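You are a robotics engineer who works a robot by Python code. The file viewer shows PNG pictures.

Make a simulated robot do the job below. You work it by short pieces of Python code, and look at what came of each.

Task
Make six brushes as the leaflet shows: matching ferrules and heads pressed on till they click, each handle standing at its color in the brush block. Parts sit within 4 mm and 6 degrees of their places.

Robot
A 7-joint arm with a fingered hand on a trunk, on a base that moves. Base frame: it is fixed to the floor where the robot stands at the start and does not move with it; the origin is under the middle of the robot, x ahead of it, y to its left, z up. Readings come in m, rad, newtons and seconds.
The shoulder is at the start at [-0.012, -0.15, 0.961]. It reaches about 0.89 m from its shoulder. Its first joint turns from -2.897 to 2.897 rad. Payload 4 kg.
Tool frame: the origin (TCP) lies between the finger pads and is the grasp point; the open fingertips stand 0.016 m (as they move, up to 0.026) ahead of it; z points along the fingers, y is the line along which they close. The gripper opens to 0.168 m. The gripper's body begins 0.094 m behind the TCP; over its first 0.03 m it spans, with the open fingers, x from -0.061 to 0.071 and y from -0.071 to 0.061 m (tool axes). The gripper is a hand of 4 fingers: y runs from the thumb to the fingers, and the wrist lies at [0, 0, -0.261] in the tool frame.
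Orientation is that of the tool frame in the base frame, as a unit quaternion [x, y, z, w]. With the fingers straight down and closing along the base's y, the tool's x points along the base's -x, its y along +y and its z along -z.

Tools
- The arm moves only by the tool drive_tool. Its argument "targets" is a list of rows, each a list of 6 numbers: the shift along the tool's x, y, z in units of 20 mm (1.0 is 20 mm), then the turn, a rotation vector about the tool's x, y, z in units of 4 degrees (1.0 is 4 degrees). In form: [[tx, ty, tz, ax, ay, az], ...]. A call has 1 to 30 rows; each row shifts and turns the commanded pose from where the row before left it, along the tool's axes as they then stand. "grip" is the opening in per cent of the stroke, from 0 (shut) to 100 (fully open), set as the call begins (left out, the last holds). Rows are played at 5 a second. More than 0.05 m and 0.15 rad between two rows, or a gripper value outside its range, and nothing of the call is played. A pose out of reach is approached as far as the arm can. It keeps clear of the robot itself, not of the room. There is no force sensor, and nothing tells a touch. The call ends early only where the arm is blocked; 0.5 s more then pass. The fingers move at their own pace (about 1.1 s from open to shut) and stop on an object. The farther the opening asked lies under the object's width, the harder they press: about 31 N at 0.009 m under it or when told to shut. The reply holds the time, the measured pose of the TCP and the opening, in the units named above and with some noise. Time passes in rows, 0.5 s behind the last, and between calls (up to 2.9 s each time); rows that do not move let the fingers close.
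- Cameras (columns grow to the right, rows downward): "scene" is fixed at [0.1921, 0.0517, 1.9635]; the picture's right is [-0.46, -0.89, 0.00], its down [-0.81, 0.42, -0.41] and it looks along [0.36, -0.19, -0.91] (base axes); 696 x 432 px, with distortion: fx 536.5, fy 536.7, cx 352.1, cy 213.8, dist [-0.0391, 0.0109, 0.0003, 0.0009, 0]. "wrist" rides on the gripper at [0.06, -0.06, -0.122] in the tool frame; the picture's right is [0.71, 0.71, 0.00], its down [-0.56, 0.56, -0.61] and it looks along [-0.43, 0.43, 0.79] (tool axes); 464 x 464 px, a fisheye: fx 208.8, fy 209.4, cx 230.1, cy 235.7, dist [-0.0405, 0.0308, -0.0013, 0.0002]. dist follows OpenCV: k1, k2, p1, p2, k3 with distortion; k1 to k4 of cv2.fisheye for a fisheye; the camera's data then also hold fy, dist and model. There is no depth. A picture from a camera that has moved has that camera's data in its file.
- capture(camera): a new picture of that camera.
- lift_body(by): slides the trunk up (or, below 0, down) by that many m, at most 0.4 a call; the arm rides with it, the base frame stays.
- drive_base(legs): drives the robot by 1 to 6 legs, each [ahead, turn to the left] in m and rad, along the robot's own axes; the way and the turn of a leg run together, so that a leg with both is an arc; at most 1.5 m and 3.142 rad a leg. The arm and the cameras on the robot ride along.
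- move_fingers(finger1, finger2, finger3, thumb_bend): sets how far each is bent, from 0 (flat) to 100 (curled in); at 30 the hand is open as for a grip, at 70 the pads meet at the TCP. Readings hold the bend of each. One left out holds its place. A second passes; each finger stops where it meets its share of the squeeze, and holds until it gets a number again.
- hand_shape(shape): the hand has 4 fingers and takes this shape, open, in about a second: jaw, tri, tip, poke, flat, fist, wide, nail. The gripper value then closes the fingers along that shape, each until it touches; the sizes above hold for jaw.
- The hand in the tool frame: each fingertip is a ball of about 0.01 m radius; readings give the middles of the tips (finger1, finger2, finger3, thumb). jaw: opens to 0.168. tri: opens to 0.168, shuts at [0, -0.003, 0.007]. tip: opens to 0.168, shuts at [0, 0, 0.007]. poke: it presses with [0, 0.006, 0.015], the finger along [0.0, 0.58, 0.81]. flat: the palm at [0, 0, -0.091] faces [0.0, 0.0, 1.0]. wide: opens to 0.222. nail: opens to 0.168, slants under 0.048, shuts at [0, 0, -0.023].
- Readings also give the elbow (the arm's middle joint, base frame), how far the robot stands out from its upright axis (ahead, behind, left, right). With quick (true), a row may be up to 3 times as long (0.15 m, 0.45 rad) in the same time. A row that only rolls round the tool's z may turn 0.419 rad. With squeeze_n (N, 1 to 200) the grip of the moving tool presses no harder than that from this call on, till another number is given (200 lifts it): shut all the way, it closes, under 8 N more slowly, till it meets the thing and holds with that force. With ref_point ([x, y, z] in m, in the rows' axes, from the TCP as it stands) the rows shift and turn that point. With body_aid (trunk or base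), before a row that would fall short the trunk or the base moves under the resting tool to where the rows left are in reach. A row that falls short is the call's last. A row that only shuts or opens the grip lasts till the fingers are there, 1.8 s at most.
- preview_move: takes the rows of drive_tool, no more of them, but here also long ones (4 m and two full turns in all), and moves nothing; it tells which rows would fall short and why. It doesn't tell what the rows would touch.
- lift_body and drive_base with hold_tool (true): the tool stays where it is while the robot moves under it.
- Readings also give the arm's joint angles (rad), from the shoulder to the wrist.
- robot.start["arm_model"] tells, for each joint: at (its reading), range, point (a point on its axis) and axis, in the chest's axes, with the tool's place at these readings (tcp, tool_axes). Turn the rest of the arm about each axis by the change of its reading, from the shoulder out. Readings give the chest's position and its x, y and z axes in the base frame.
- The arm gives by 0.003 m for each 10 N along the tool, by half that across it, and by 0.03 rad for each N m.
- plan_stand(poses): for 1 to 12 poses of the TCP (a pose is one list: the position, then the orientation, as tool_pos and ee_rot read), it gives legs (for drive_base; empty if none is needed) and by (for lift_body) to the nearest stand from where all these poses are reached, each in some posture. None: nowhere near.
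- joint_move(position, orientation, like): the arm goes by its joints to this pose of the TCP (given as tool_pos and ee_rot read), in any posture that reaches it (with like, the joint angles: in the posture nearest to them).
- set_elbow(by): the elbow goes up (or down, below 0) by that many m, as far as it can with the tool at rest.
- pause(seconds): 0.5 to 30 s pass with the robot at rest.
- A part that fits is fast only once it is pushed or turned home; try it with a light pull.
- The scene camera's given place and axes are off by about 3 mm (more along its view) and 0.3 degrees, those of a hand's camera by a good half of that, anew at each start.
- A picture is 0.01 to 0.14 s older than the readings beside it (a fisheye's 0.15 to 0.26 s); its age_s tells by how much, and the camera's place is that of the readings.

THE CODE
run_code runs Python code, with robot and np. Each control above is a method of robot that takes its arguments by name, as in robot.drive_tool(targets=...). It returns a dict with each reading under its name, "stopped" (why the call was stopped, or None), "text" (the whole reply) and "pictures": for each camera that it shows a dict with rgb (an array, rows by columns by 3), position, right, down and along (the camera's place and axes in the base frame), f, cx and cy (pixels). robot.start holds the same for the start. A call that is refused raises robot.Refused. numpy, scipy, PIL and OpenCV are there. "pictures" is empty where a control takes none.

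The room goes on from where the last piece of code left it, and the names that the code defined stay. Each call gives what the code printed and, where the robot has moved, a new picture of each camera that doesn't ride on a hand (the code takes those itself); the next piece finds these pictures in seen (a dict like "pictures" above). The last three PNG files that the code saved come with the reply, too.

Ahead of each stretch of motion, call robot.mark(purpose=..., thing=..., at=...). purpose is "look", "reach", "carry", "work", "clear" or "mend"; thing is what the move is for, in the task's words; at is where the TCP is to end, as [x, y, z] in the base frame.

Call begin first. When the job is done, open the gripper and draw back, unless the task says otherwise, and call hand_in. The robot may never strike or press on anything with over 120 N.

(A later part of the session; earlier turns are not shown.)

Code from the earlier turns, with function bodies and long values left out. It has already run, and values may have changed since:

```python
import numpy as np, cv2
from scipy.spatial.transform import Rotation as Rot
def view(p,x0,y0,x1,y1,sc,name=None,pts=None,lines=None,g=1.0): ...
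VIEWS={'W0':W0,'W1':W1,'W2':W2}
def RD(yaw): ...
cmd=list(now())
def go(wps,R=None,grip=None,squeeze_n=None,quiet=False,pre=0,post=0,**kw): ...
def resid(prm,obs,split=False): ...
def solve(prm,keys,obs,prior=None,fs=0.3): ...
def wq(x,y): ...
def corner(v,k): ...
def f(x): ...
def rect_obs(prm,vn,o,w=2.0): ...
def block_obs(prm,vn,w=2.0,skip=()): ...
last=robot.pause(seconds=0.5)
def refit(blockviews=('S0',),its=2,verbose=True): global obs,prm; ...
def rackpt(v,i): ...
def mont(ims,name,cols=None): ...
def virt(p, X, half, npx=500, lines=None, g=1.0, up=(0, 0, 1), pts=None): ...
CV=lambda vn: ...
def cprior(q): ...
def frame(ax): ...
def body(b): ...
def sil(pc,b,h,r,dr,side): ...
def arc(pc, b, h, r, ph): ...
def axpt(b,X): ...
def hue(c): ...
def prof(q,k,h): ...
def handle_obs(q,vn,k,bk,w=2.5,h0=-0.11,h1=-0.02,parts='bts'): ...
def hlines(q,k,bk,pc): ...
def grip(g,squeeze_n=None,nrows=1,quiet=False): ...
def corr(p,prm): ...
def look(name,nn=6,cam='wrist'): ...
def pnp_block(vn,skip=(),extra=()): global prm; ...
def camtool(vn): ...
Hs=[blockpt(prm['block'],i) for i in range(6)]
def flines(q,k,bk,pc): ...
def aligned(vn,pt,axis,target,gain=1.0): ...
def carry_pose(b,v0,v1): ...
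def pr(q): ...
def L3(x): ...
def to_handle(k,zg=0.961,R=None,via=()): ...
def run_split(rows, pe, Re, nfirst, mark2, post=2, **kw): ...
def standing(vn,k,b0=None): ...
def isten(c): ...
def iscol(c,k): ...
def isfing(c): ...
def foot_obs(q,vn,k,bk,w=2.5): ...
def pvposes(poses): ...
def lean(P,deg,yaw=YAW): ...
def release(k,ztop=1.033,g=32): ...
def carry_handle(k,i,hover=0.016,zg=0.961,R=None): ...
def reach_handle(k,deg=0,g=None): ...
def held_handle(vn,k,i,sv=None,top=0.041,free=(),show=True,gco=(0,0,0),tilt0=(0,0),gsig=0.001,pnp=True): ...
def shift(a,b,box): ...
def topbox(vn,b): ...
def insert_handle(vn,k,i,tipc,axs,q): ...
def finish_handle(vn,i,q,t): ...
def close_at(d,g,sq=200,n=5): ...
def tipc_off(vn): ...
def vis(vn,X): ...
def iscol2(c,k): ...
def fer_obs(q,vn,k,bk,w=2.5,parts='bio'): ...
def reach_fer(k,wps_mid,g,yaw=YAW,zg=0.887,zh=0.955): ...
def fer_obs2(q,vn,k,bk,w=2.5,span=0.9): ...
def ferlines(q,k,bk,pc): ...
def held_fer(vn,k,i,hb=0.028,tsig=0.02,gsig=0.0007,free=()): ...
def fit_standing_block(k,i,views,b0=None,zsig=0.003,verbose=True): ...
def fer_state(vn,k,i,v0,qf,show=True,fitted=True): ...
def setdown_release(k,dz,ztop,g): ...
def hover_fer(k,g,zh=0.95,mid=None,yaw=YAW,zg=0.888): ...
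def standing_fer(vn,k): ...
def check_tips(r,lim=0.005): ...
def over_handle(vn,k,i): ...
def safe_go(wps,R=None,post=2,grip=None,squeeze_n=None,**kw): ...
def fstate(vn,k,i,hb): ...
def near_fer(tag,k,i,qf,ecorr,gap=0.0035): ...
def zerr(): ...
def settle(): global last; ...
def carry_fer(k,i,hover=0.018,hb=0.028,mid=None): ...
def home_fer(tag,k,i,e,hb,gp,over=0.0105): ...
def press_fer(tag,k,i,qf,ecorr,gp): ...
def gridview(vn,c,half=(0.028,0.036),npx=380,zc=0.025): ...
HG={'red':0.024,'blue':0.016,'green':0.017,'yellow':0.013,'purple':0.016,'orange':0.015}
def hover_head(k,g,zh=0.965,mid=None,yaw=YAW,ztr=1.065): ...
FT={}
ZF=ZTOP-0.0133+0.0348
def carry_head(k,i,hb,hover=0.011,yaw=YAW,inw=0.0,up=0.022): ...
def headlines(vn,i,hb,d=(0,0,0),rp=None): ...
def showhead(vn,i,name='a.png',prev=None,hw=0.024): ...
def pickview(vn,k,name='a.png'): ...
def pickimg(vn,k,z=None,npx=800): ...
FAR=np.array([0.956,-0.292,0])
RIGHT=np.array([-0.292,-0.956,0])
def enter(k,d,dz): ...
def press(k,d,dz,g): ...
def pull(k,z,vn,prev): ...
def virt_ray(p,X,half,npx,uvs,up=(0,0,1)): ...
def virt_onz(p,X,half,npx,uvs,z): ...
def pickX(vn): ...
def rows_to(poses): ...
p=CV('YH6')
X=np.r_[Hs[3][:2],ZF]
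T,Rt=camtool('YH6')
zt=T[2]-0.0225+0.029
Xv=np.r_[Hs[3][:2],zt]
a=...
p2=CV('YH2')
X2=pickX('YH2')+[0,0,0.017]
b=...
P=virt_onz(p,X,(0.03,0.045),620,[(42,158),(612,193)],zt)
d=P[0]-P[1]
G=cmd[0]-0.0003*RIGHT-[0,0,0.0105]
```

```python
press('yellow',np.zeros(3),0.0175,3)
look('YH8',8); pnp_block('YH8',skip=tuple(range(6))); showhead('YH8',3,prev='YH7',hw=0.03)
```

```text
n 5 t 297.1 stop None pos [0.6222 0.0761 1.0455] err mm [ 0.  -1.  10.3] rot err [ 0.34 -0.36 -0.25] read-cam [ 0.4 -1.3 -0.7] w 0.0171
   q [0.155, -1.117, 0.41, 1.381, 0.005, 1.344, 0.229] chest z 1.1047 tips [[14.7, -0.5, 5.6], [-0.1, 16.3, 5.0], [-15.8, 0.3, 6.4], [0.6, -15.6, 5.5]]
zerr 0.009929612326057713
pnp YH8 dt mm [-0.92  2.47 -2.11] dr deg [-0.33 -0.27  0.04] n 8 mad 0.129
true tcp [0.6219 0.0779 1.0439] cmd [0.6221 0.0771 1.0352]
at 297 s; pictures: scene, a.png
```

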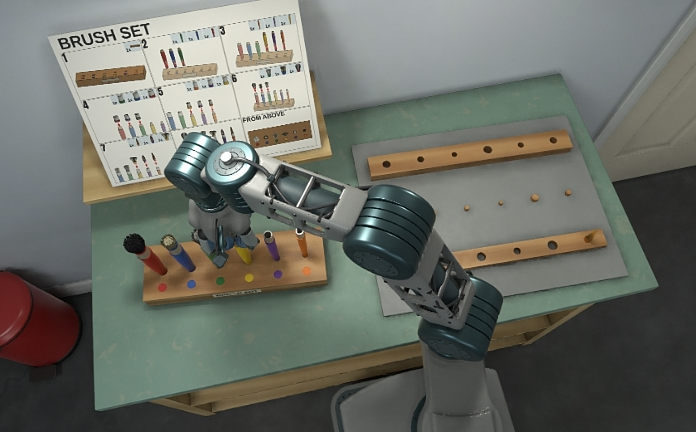

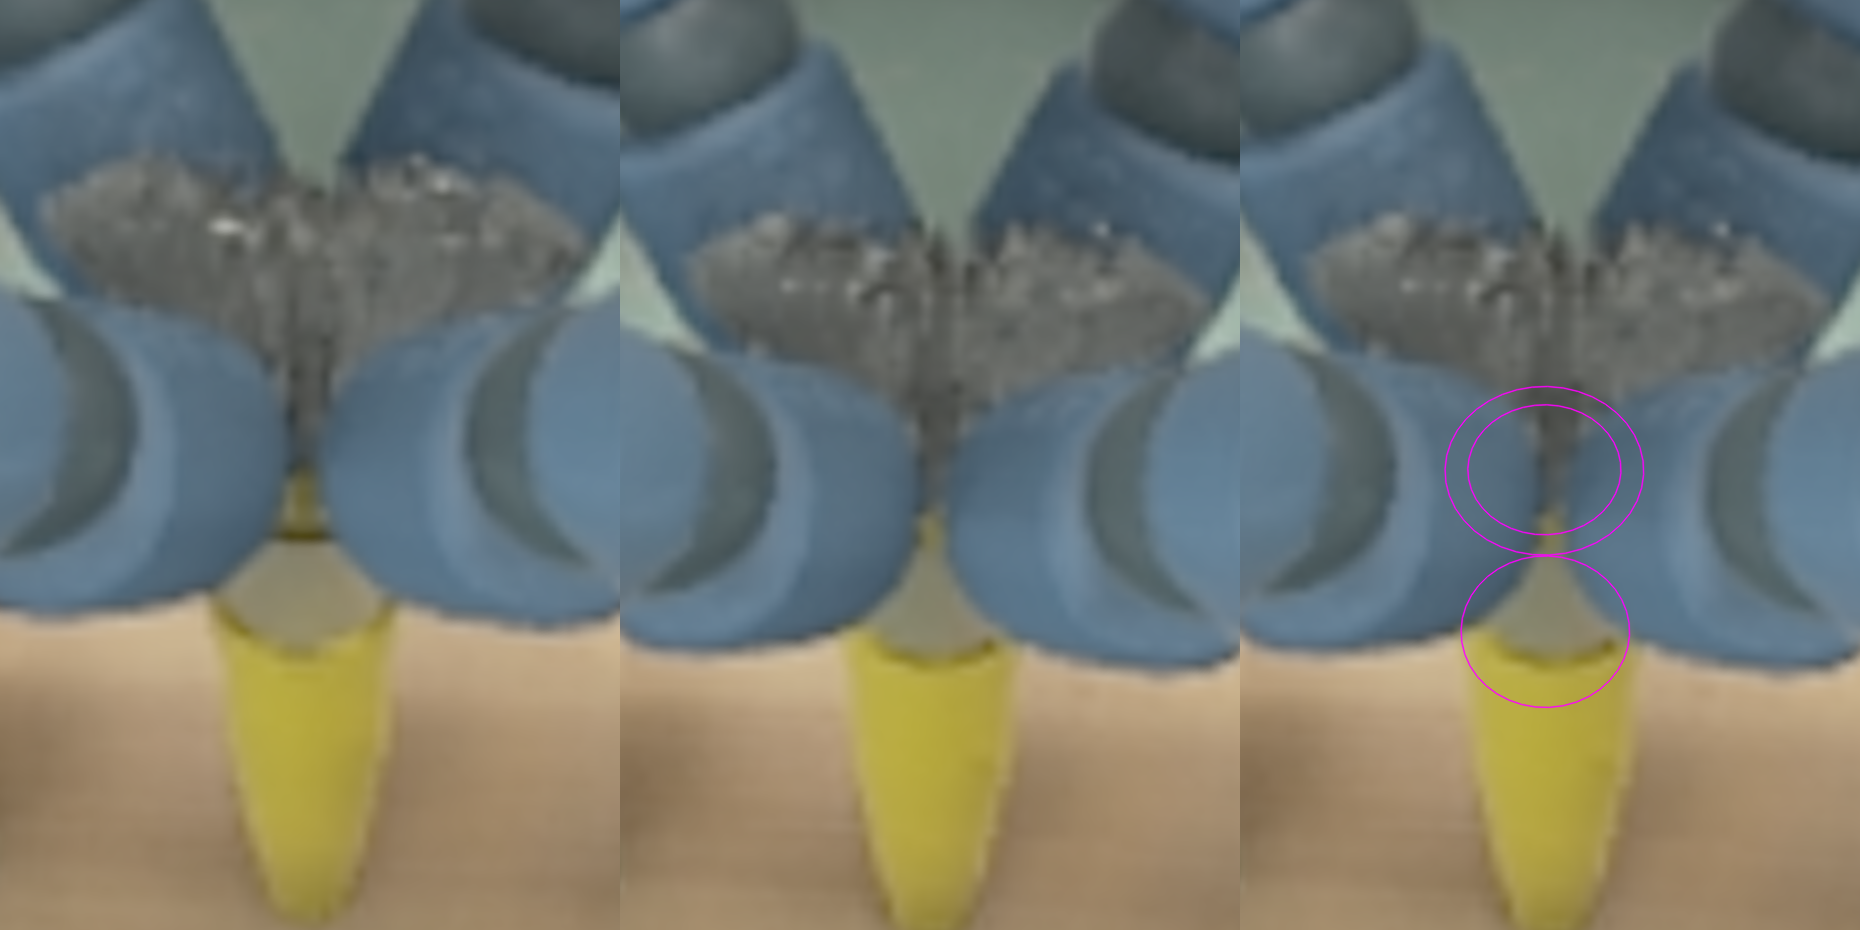

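```python
pull('yellow',1.052,'YH9','YH8')
def fanimg(vn,zt,ang=-20.2,c=None):
    p=CV(vn); Xv=np.r_[(Hs[3][:2] if c is None else c),zt]
    return virt(p,Xv,(0.03,0.016),1500,[np.array([Xv+0.024*Rot.from_euler('z',ang,degrees=True).apply([0,s,0]) for s in (-1,1)])],0.6)
mont([fanimg('YH8',1.0515),fanimg('YH9',1.0595)],'c.png',1)
```

```text
n 3 t 298.1 stop None pos [0.6224 0.0758 1.0523] err mm [ 0.3 -1.2  0.3] rot err [ 0.08 -0.   -0.19] read-cam [ 1.  -0.5  0.3] w 0.0171
   q [0.145, -1.103, 0.4, 1.365, 0.003, 1.375, 0.229] chest z 1.1052 tips [[14.7, -0.5, 5.6], [-0.2, 16.5, 4.6], [-16.2, 1.1, 6.1], [0.4, -15.8, 6.6]]
zerr 0.000432475162459367
pnp YH9 dt mm [-1.4   2.23 -1.26] dr deg [-0.2  -0.34 -0.04] n 8 mad 0.129
true tcp [0.6217 0.0776 1.0516] cmd [0.6221 0.0771 1.052 ]
at 299 s; pictures: scene, a.png, b.png, c.png
```

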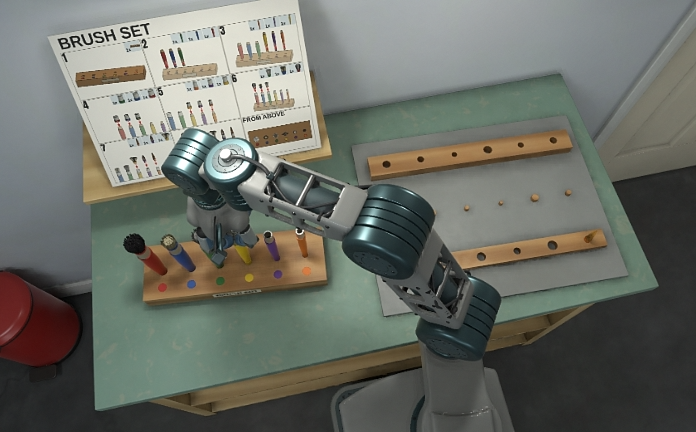

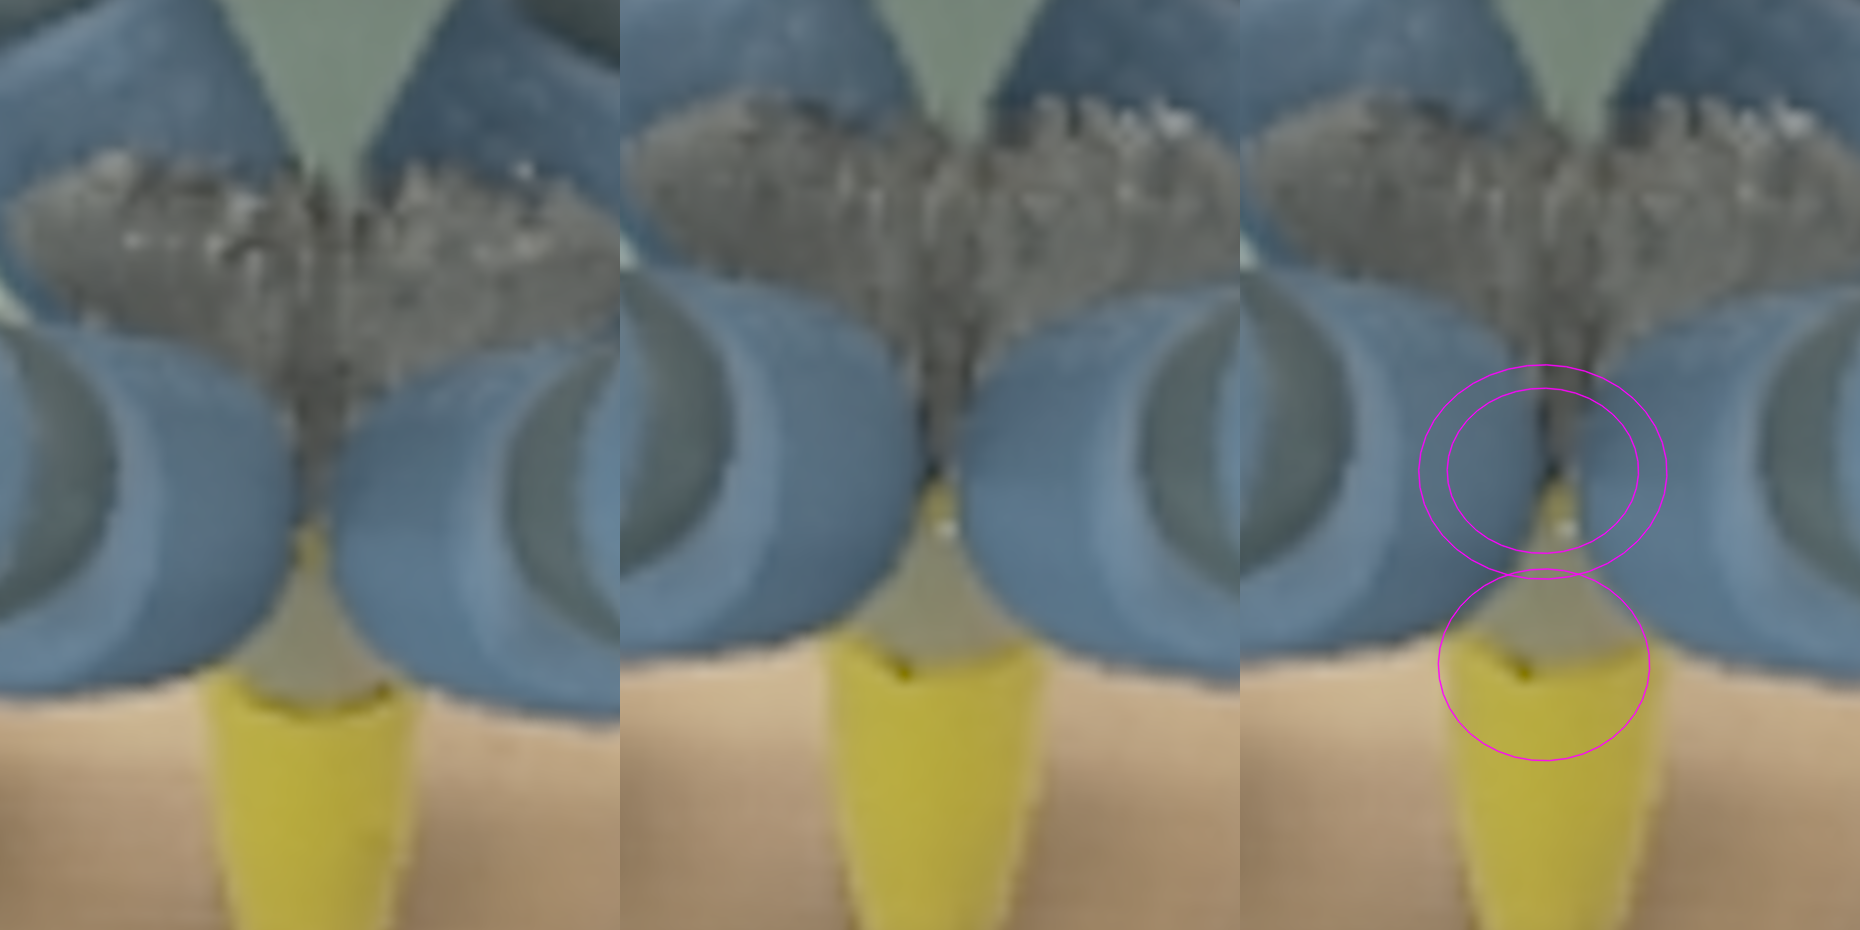

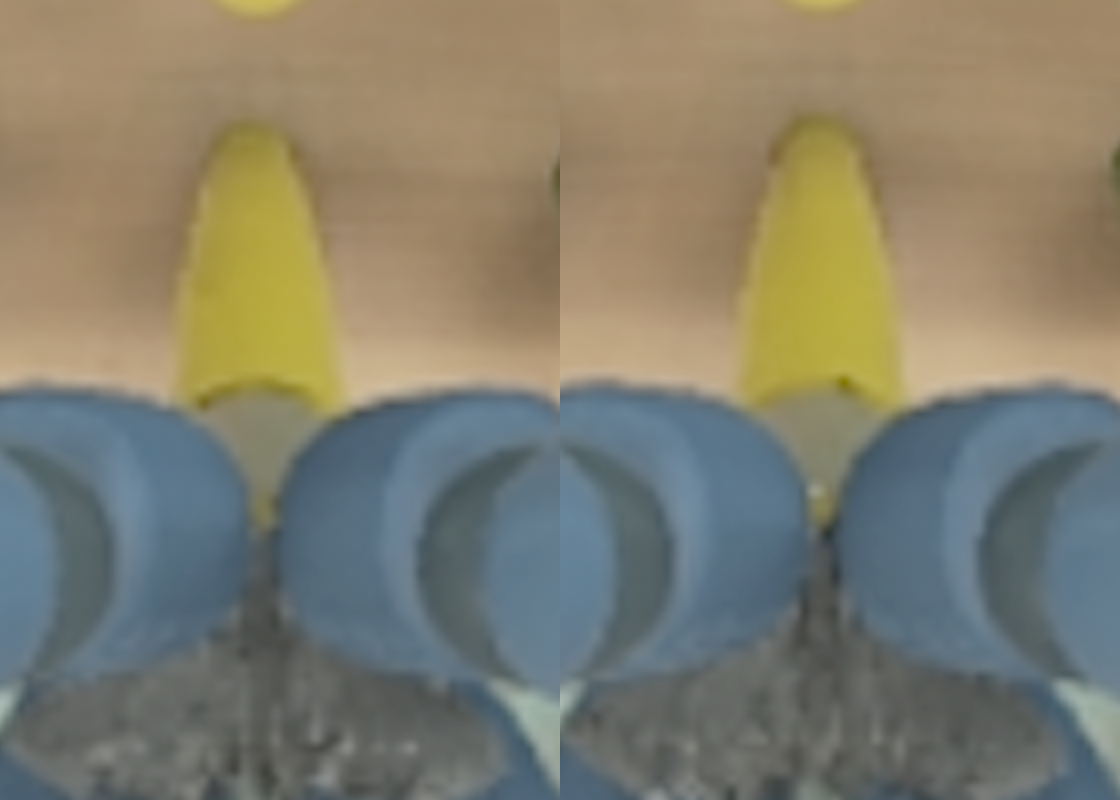

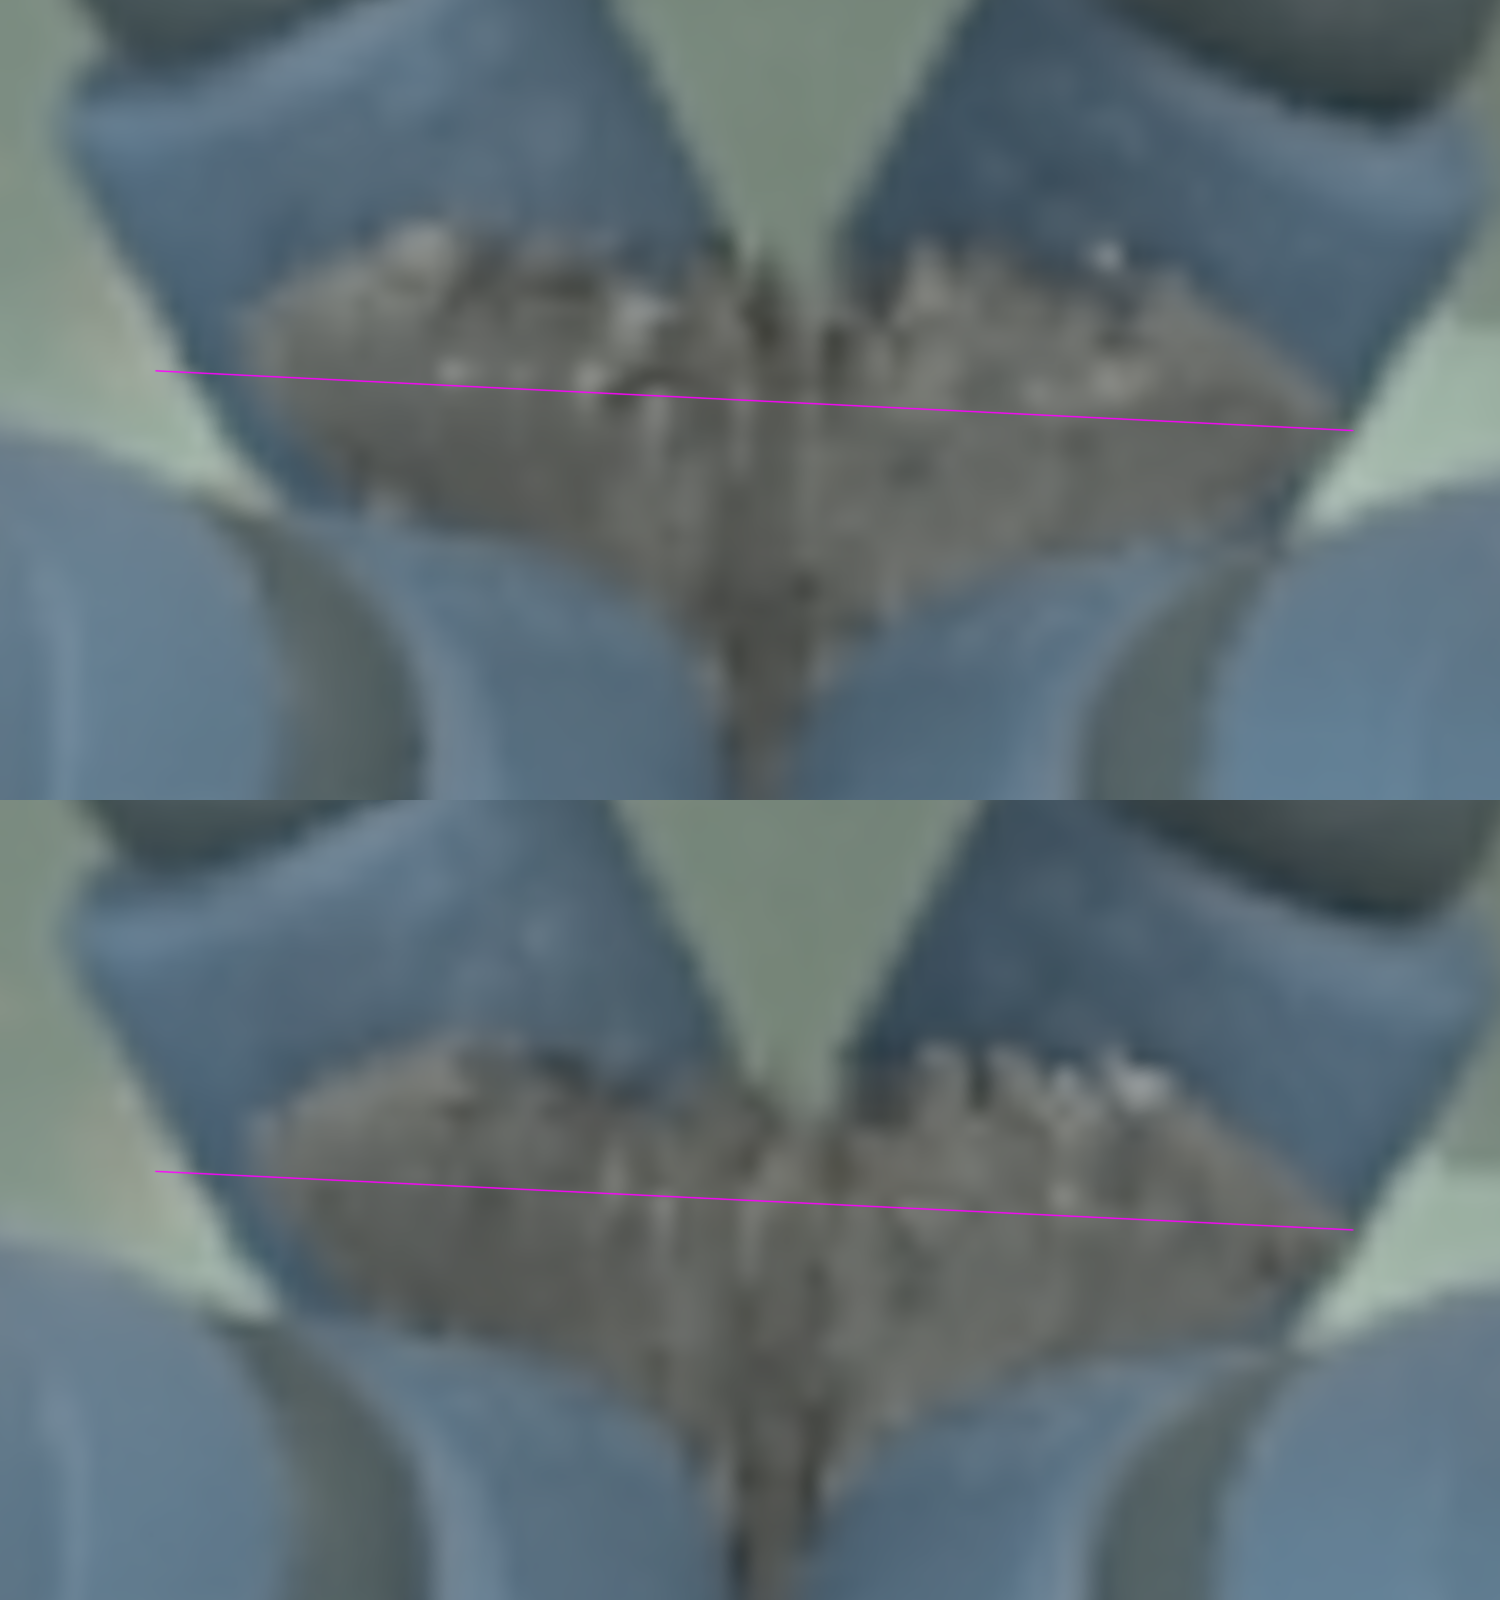

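```python
go([cmd[0]-0.0007*RIGHT-[0,0,0.008]],RD(-62.7),v=0.03,v0=0.02,v1=0.01,quiet=True)
release('yellow head',1.08,27)
HG['purple']=0.018; HG['orange']=0.018
Gp=hover_head('purple',24,ztr=1.07,zh=0.95)
```

```text
n 12 t 303.6 stop None pos [ 0.4614 -0.2187  0.9499] err mm [-0.7 -0.9 -0.1] rot err [-0.1   0.01  0.  ] read-cam [-0.1 -0.2 -1. ] w 0.0395
   q [0.817, -1.318, -0.12, 2.402, 0.003, 0.857, -0.258] chest z 1.1053 tips [[29.8, 0.0, 6.4], [0.2, 29.7, 7.2], [-29.3, 0.1, 6.2], [-0.1, -30.0, 6.6]]
at 304 s; pictures: scene
```

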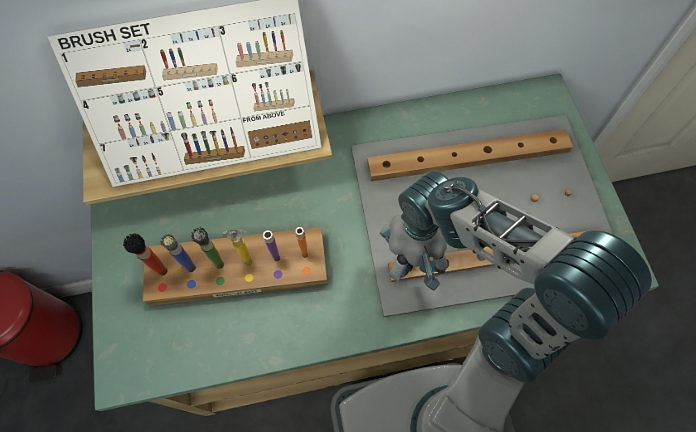

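```python
assert abs(last['joint angles'][4])<0.1
Gp=Gp+np.array([-0.0003,-0.001,0])
safe_go([Gp],v=0.08,v0=0.04,v1=0.015,acc=0.25,post=0); settle()
look('PH2',8); print(camtool('PH2')[0],cmd[0],last['tool_pos'])
mont([pickimg('PH2','purple'),pickimg('YH4','yellow')],'a.png')
```

```text
n 5 t 304.9 stop None pos [ 0.4621 -0.2184  0.8947] err mm [0.2 0.5 0.5] rot err [-0.   -0.1   0.02] read-cam [ 1.4 -1.8 -0.7] w 0.0395
   q [0.922, -1.429, 0.11, 2.391, 0.003, 0.637, -0.25] chest z 1.1059 tips [[29.8, 0.0, 6.4], [0.2, 29.7, 7.2], [-29.3, 0.1, 6.2], [-0.1, -30.0, 6.6]]
[ 0.4622 -0.2182  0.8949] [ 0.4619 -0.2188  0.8942] [0.4637, -0.22, 0.8943]
at 305 s; pictures: scene, a.png
```

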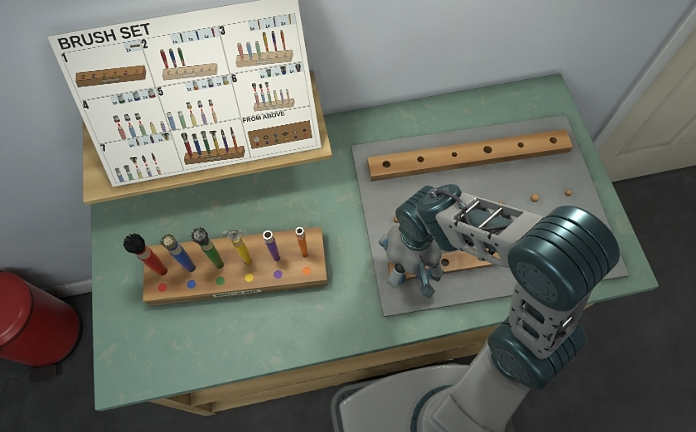

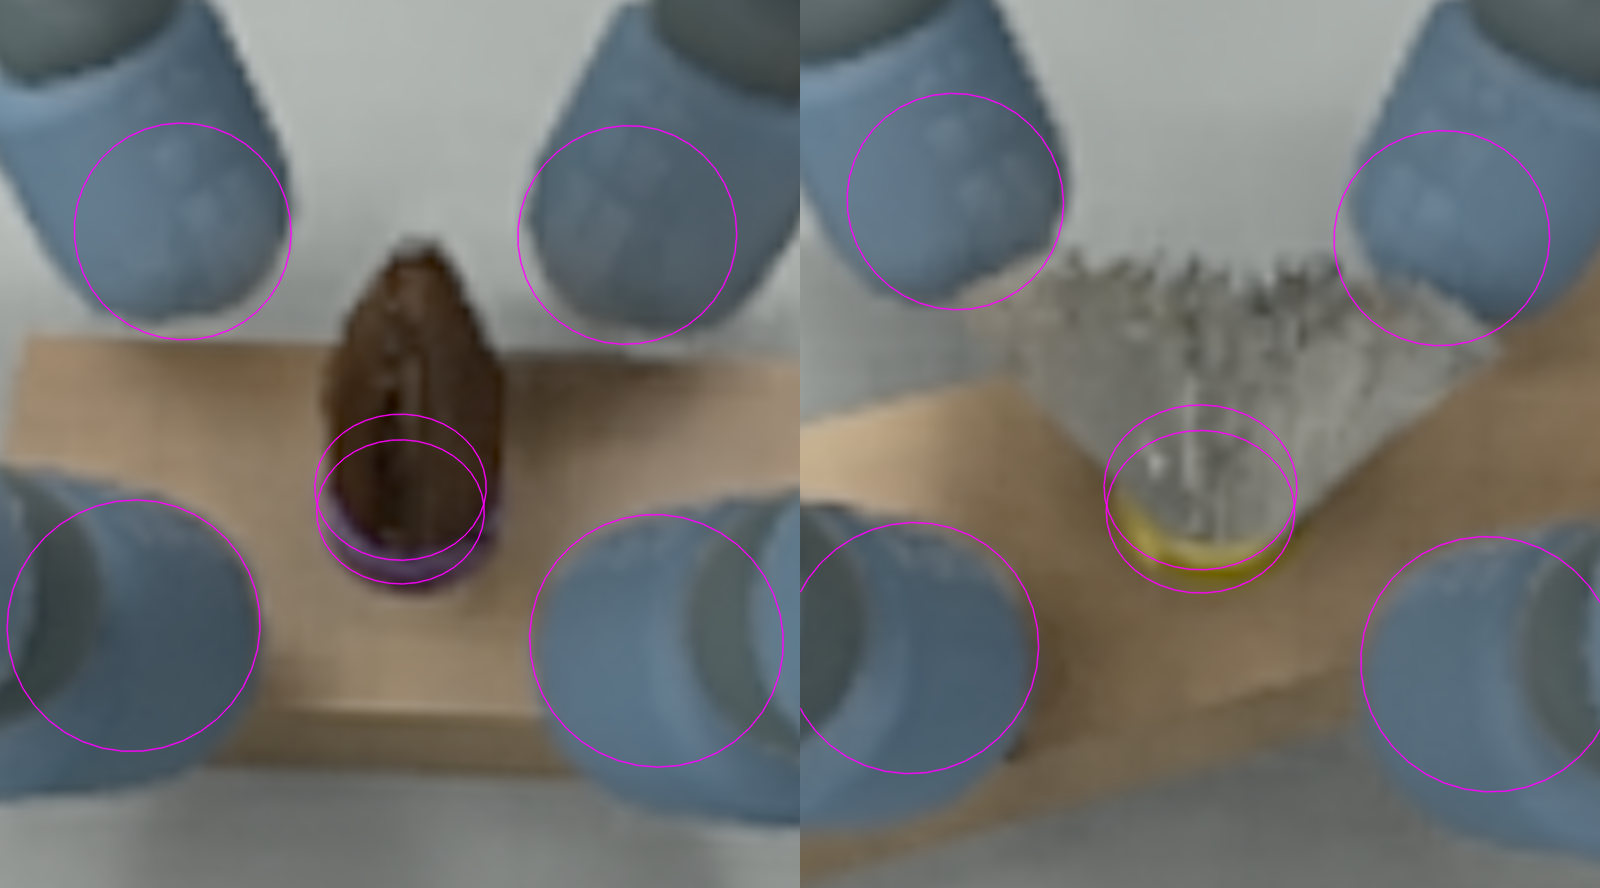

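```python
r=close_at(0.0008*RIGHT-0.0018*FAR,4.5,n=4)
look('PH3',6); mont([pickimg('PH2','purple'),pickimg('PH3','purple')],'a.png'); check_tips(r)
```

```text
n 4 t 306.5 stop None pos [ 0.46   -0.22    0.8938] err mm [ 0.1 -0.9 -0.4] rot err [ 0.   -0.09 -0.09] read-cam [ 1.6 -0.1  1.2] w 0.0181
   q [0.923, -1.435, 0.103, 2.4, 0.003, 0.635, -0.248] chest z 1.1059 tips [[13.7, -0.1, 4.6], [-0.4, 16.0, 5.5], [-15.8, 0.5, 5.6], [0.2, -15.1, 4.2]]
bend [68.0, 67.0, 67.0, 66.0]
at 307 s; pictures: scene, a.png
```

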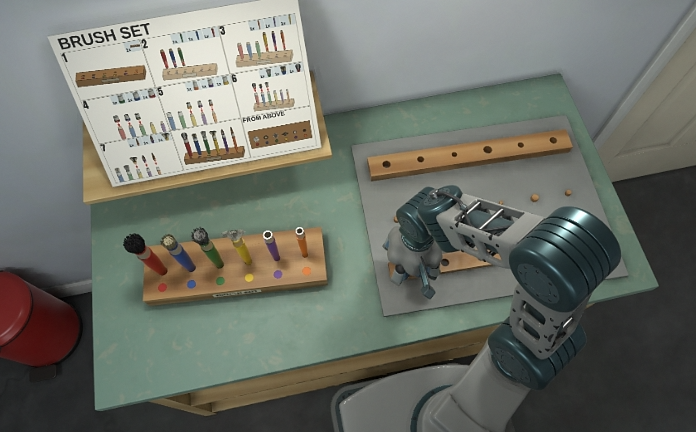

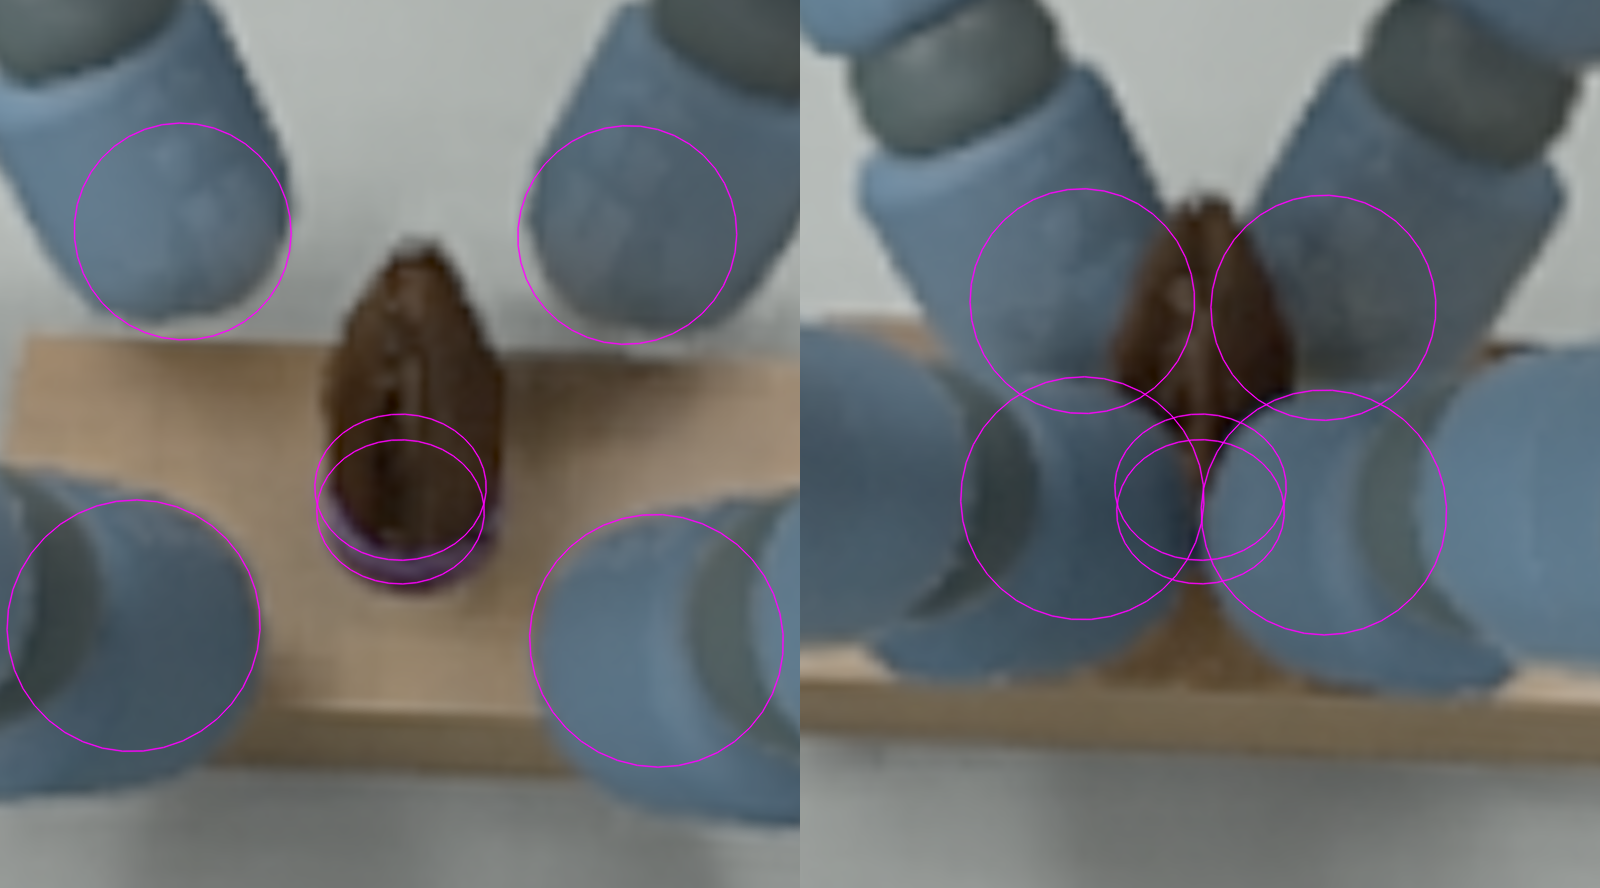

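```python
carry_head('purple',4,0.029,hover=0.008)
look('PH4',8); pnp_block('PH4',skip=tuple(range(6))); showhead('PH4',4,prev=None)
d=headlines('PH4',4,0.029)[0]-FT['purple'][:3]; print(d,'right',d@RIGHT,'far',d@FAR)
mont([view(VIEWS[v],200,165,270,265,8,g=0.6) for v in ['PH3','PH4']],'b.png')
mont([fanimg('PH4',1.0525)],'c.png')
```

```text
n 14 t 309.8 stop None pos [0.6029 0.0191 1.061 ] err mm [ 1.5 -1.4 -0.2] rot err [-0.14 -0.13  0.11] read-cam [ 2.   0.  -0.8] w 0.0179
   q [0.354, -1.272, 0.326, 1.443, 0.019, 1.37, 0.143] chest z 1.1066 tips [[13.7, -0.1, 4.6], [-0.4, 16.0, 5.5], [-18.0, -0.2, 5.2], [0.2, -13.5, 5.2]]
pnp PH4 dt mm [-0.24  3.01 -0.67] dr deg [-0.19 -0.18 -0.12] n 8 mad 0.131
true tcp [0.603  0.0215 1.0608] cmd [0.6013 0.0205 1.0612]
[ 0.0015 -0.0002  0.0414] right -0.0002443178862754882 far 0.0015361599779775464
at 310 s; pictures: scene, a.png, b.png, c.png
```

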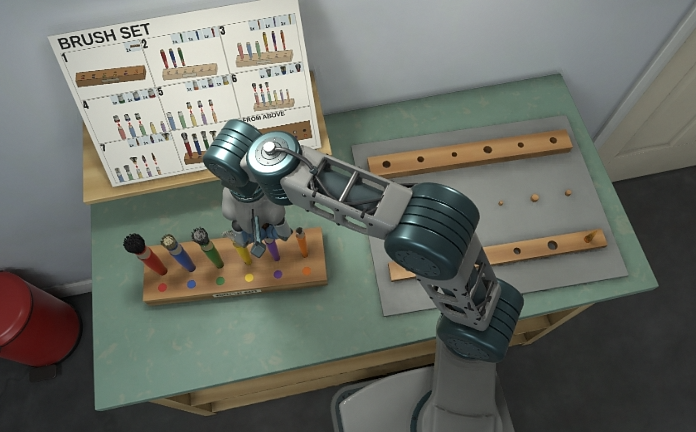

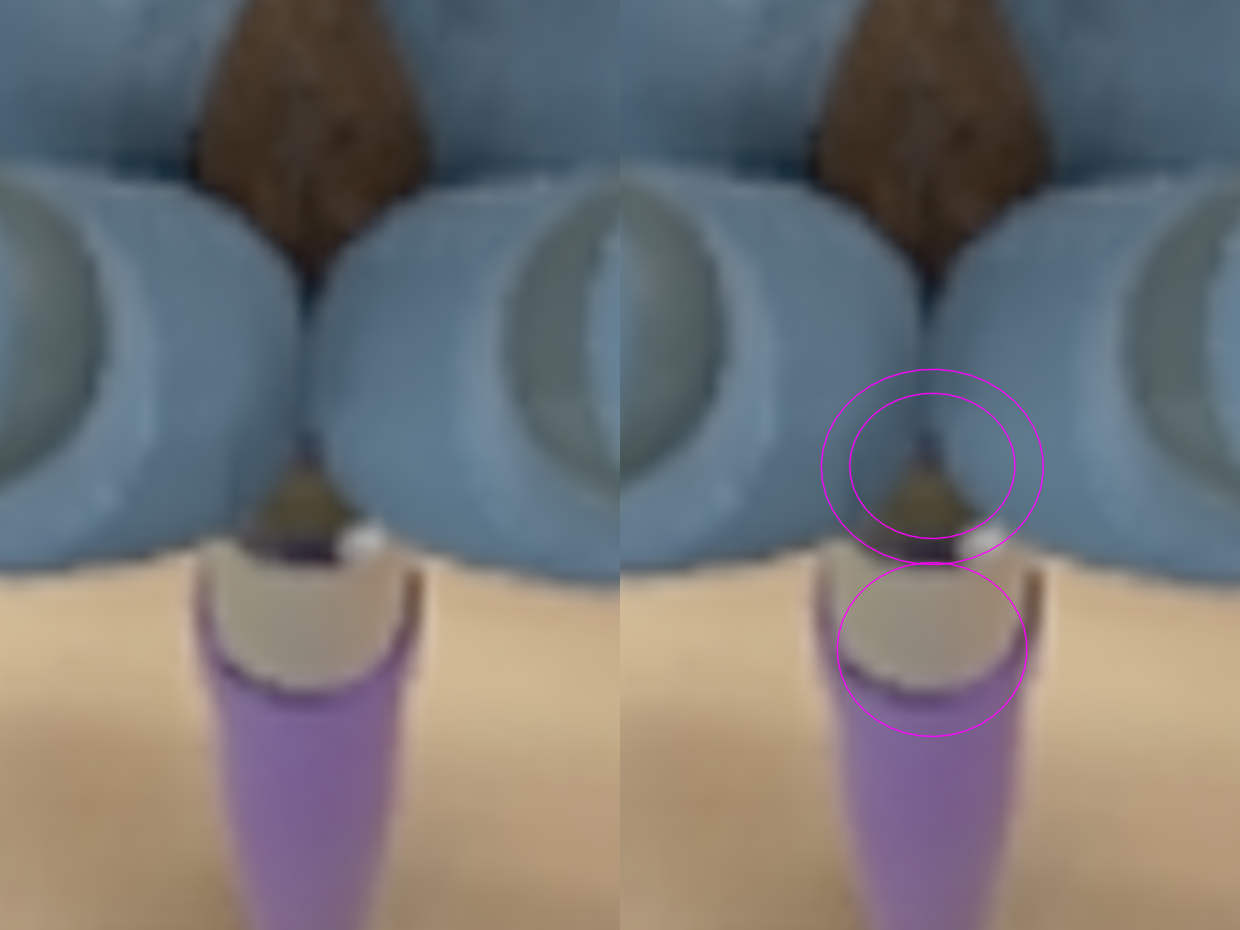

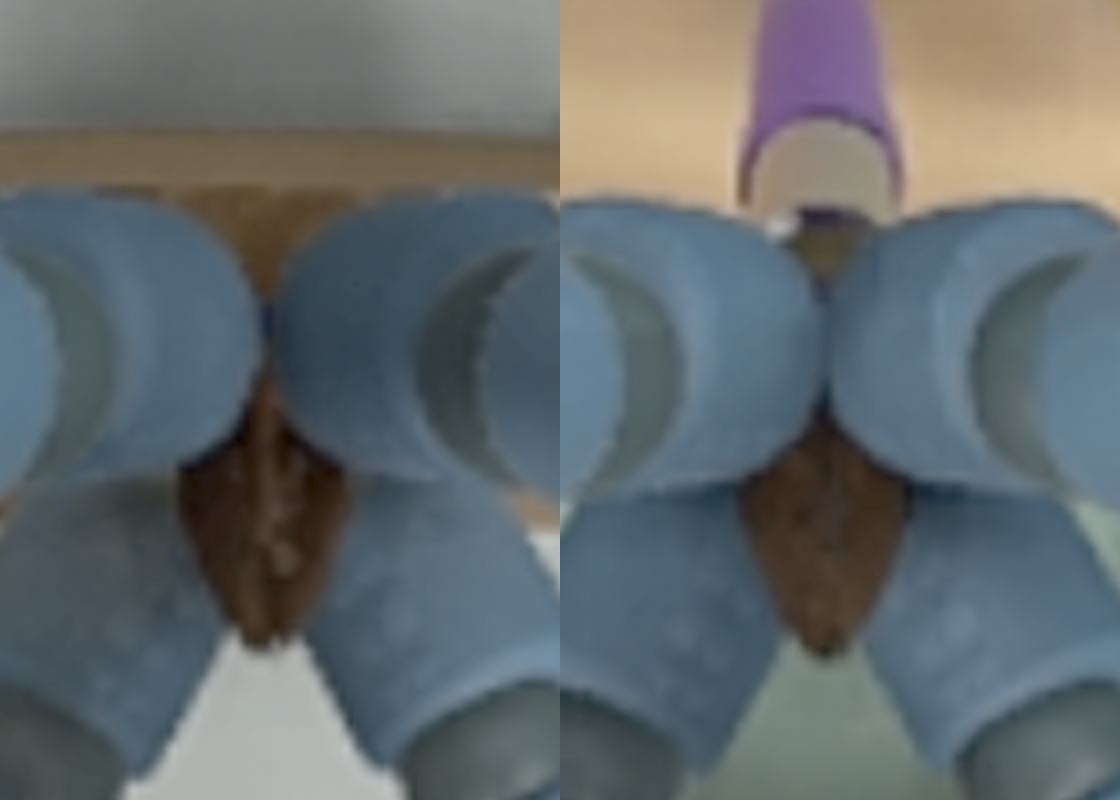

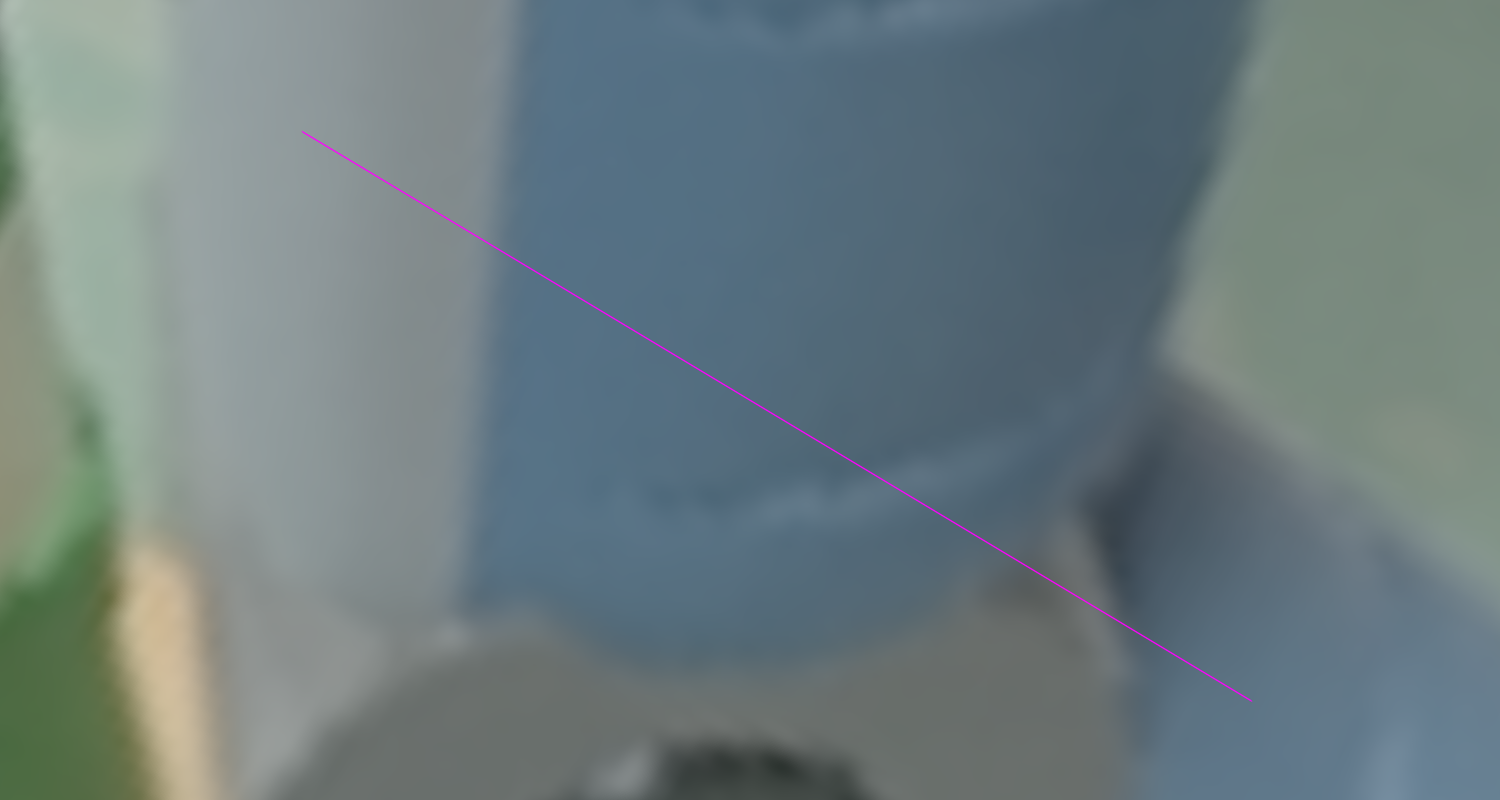

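```python
enter('purple',-0.0026*FAR,0.012)
look('PH5',8); pnp_block('PH5',skip=tuple(range(6))); showhead('PH5',4,prev='PH4')
mont([view(VIEWS[v],200,165,270,265,8,g=0.6) for v in ['PH4','PH5']],'b.png')
```

```text
n 3 t 311.5 stop None pos [0.6003 0.0184 1.0508] err mm [ 1.5 -2.8  1.6] rot err [-0.01 -0.25  0.07] read-cam [ 1.1  0.8 -0.1] w 0.0179
   q [0.365, -1.292, 0.326, 1.478, 0.017, 1.333, 0.154] chest z 1.1067 tips [[13.7, -0.1, 4.6], [-0.4, 16.0, 5.5], [-16.5, 0.3, 5.2], [0.2, -13.5, 5.2]]
zerr 0.0015283109294375041
pnp PH5 dt mm [-0.67  4.34 -0.34] dr deg [-0.17 -0.1  -0.07] n 8 mad 0.12
true tcp [0.5998 0.0222 1.0505] cmd [0.5988 0.0212 1.0492]
at 312 s; pictures: scene, a.png, b.png
```

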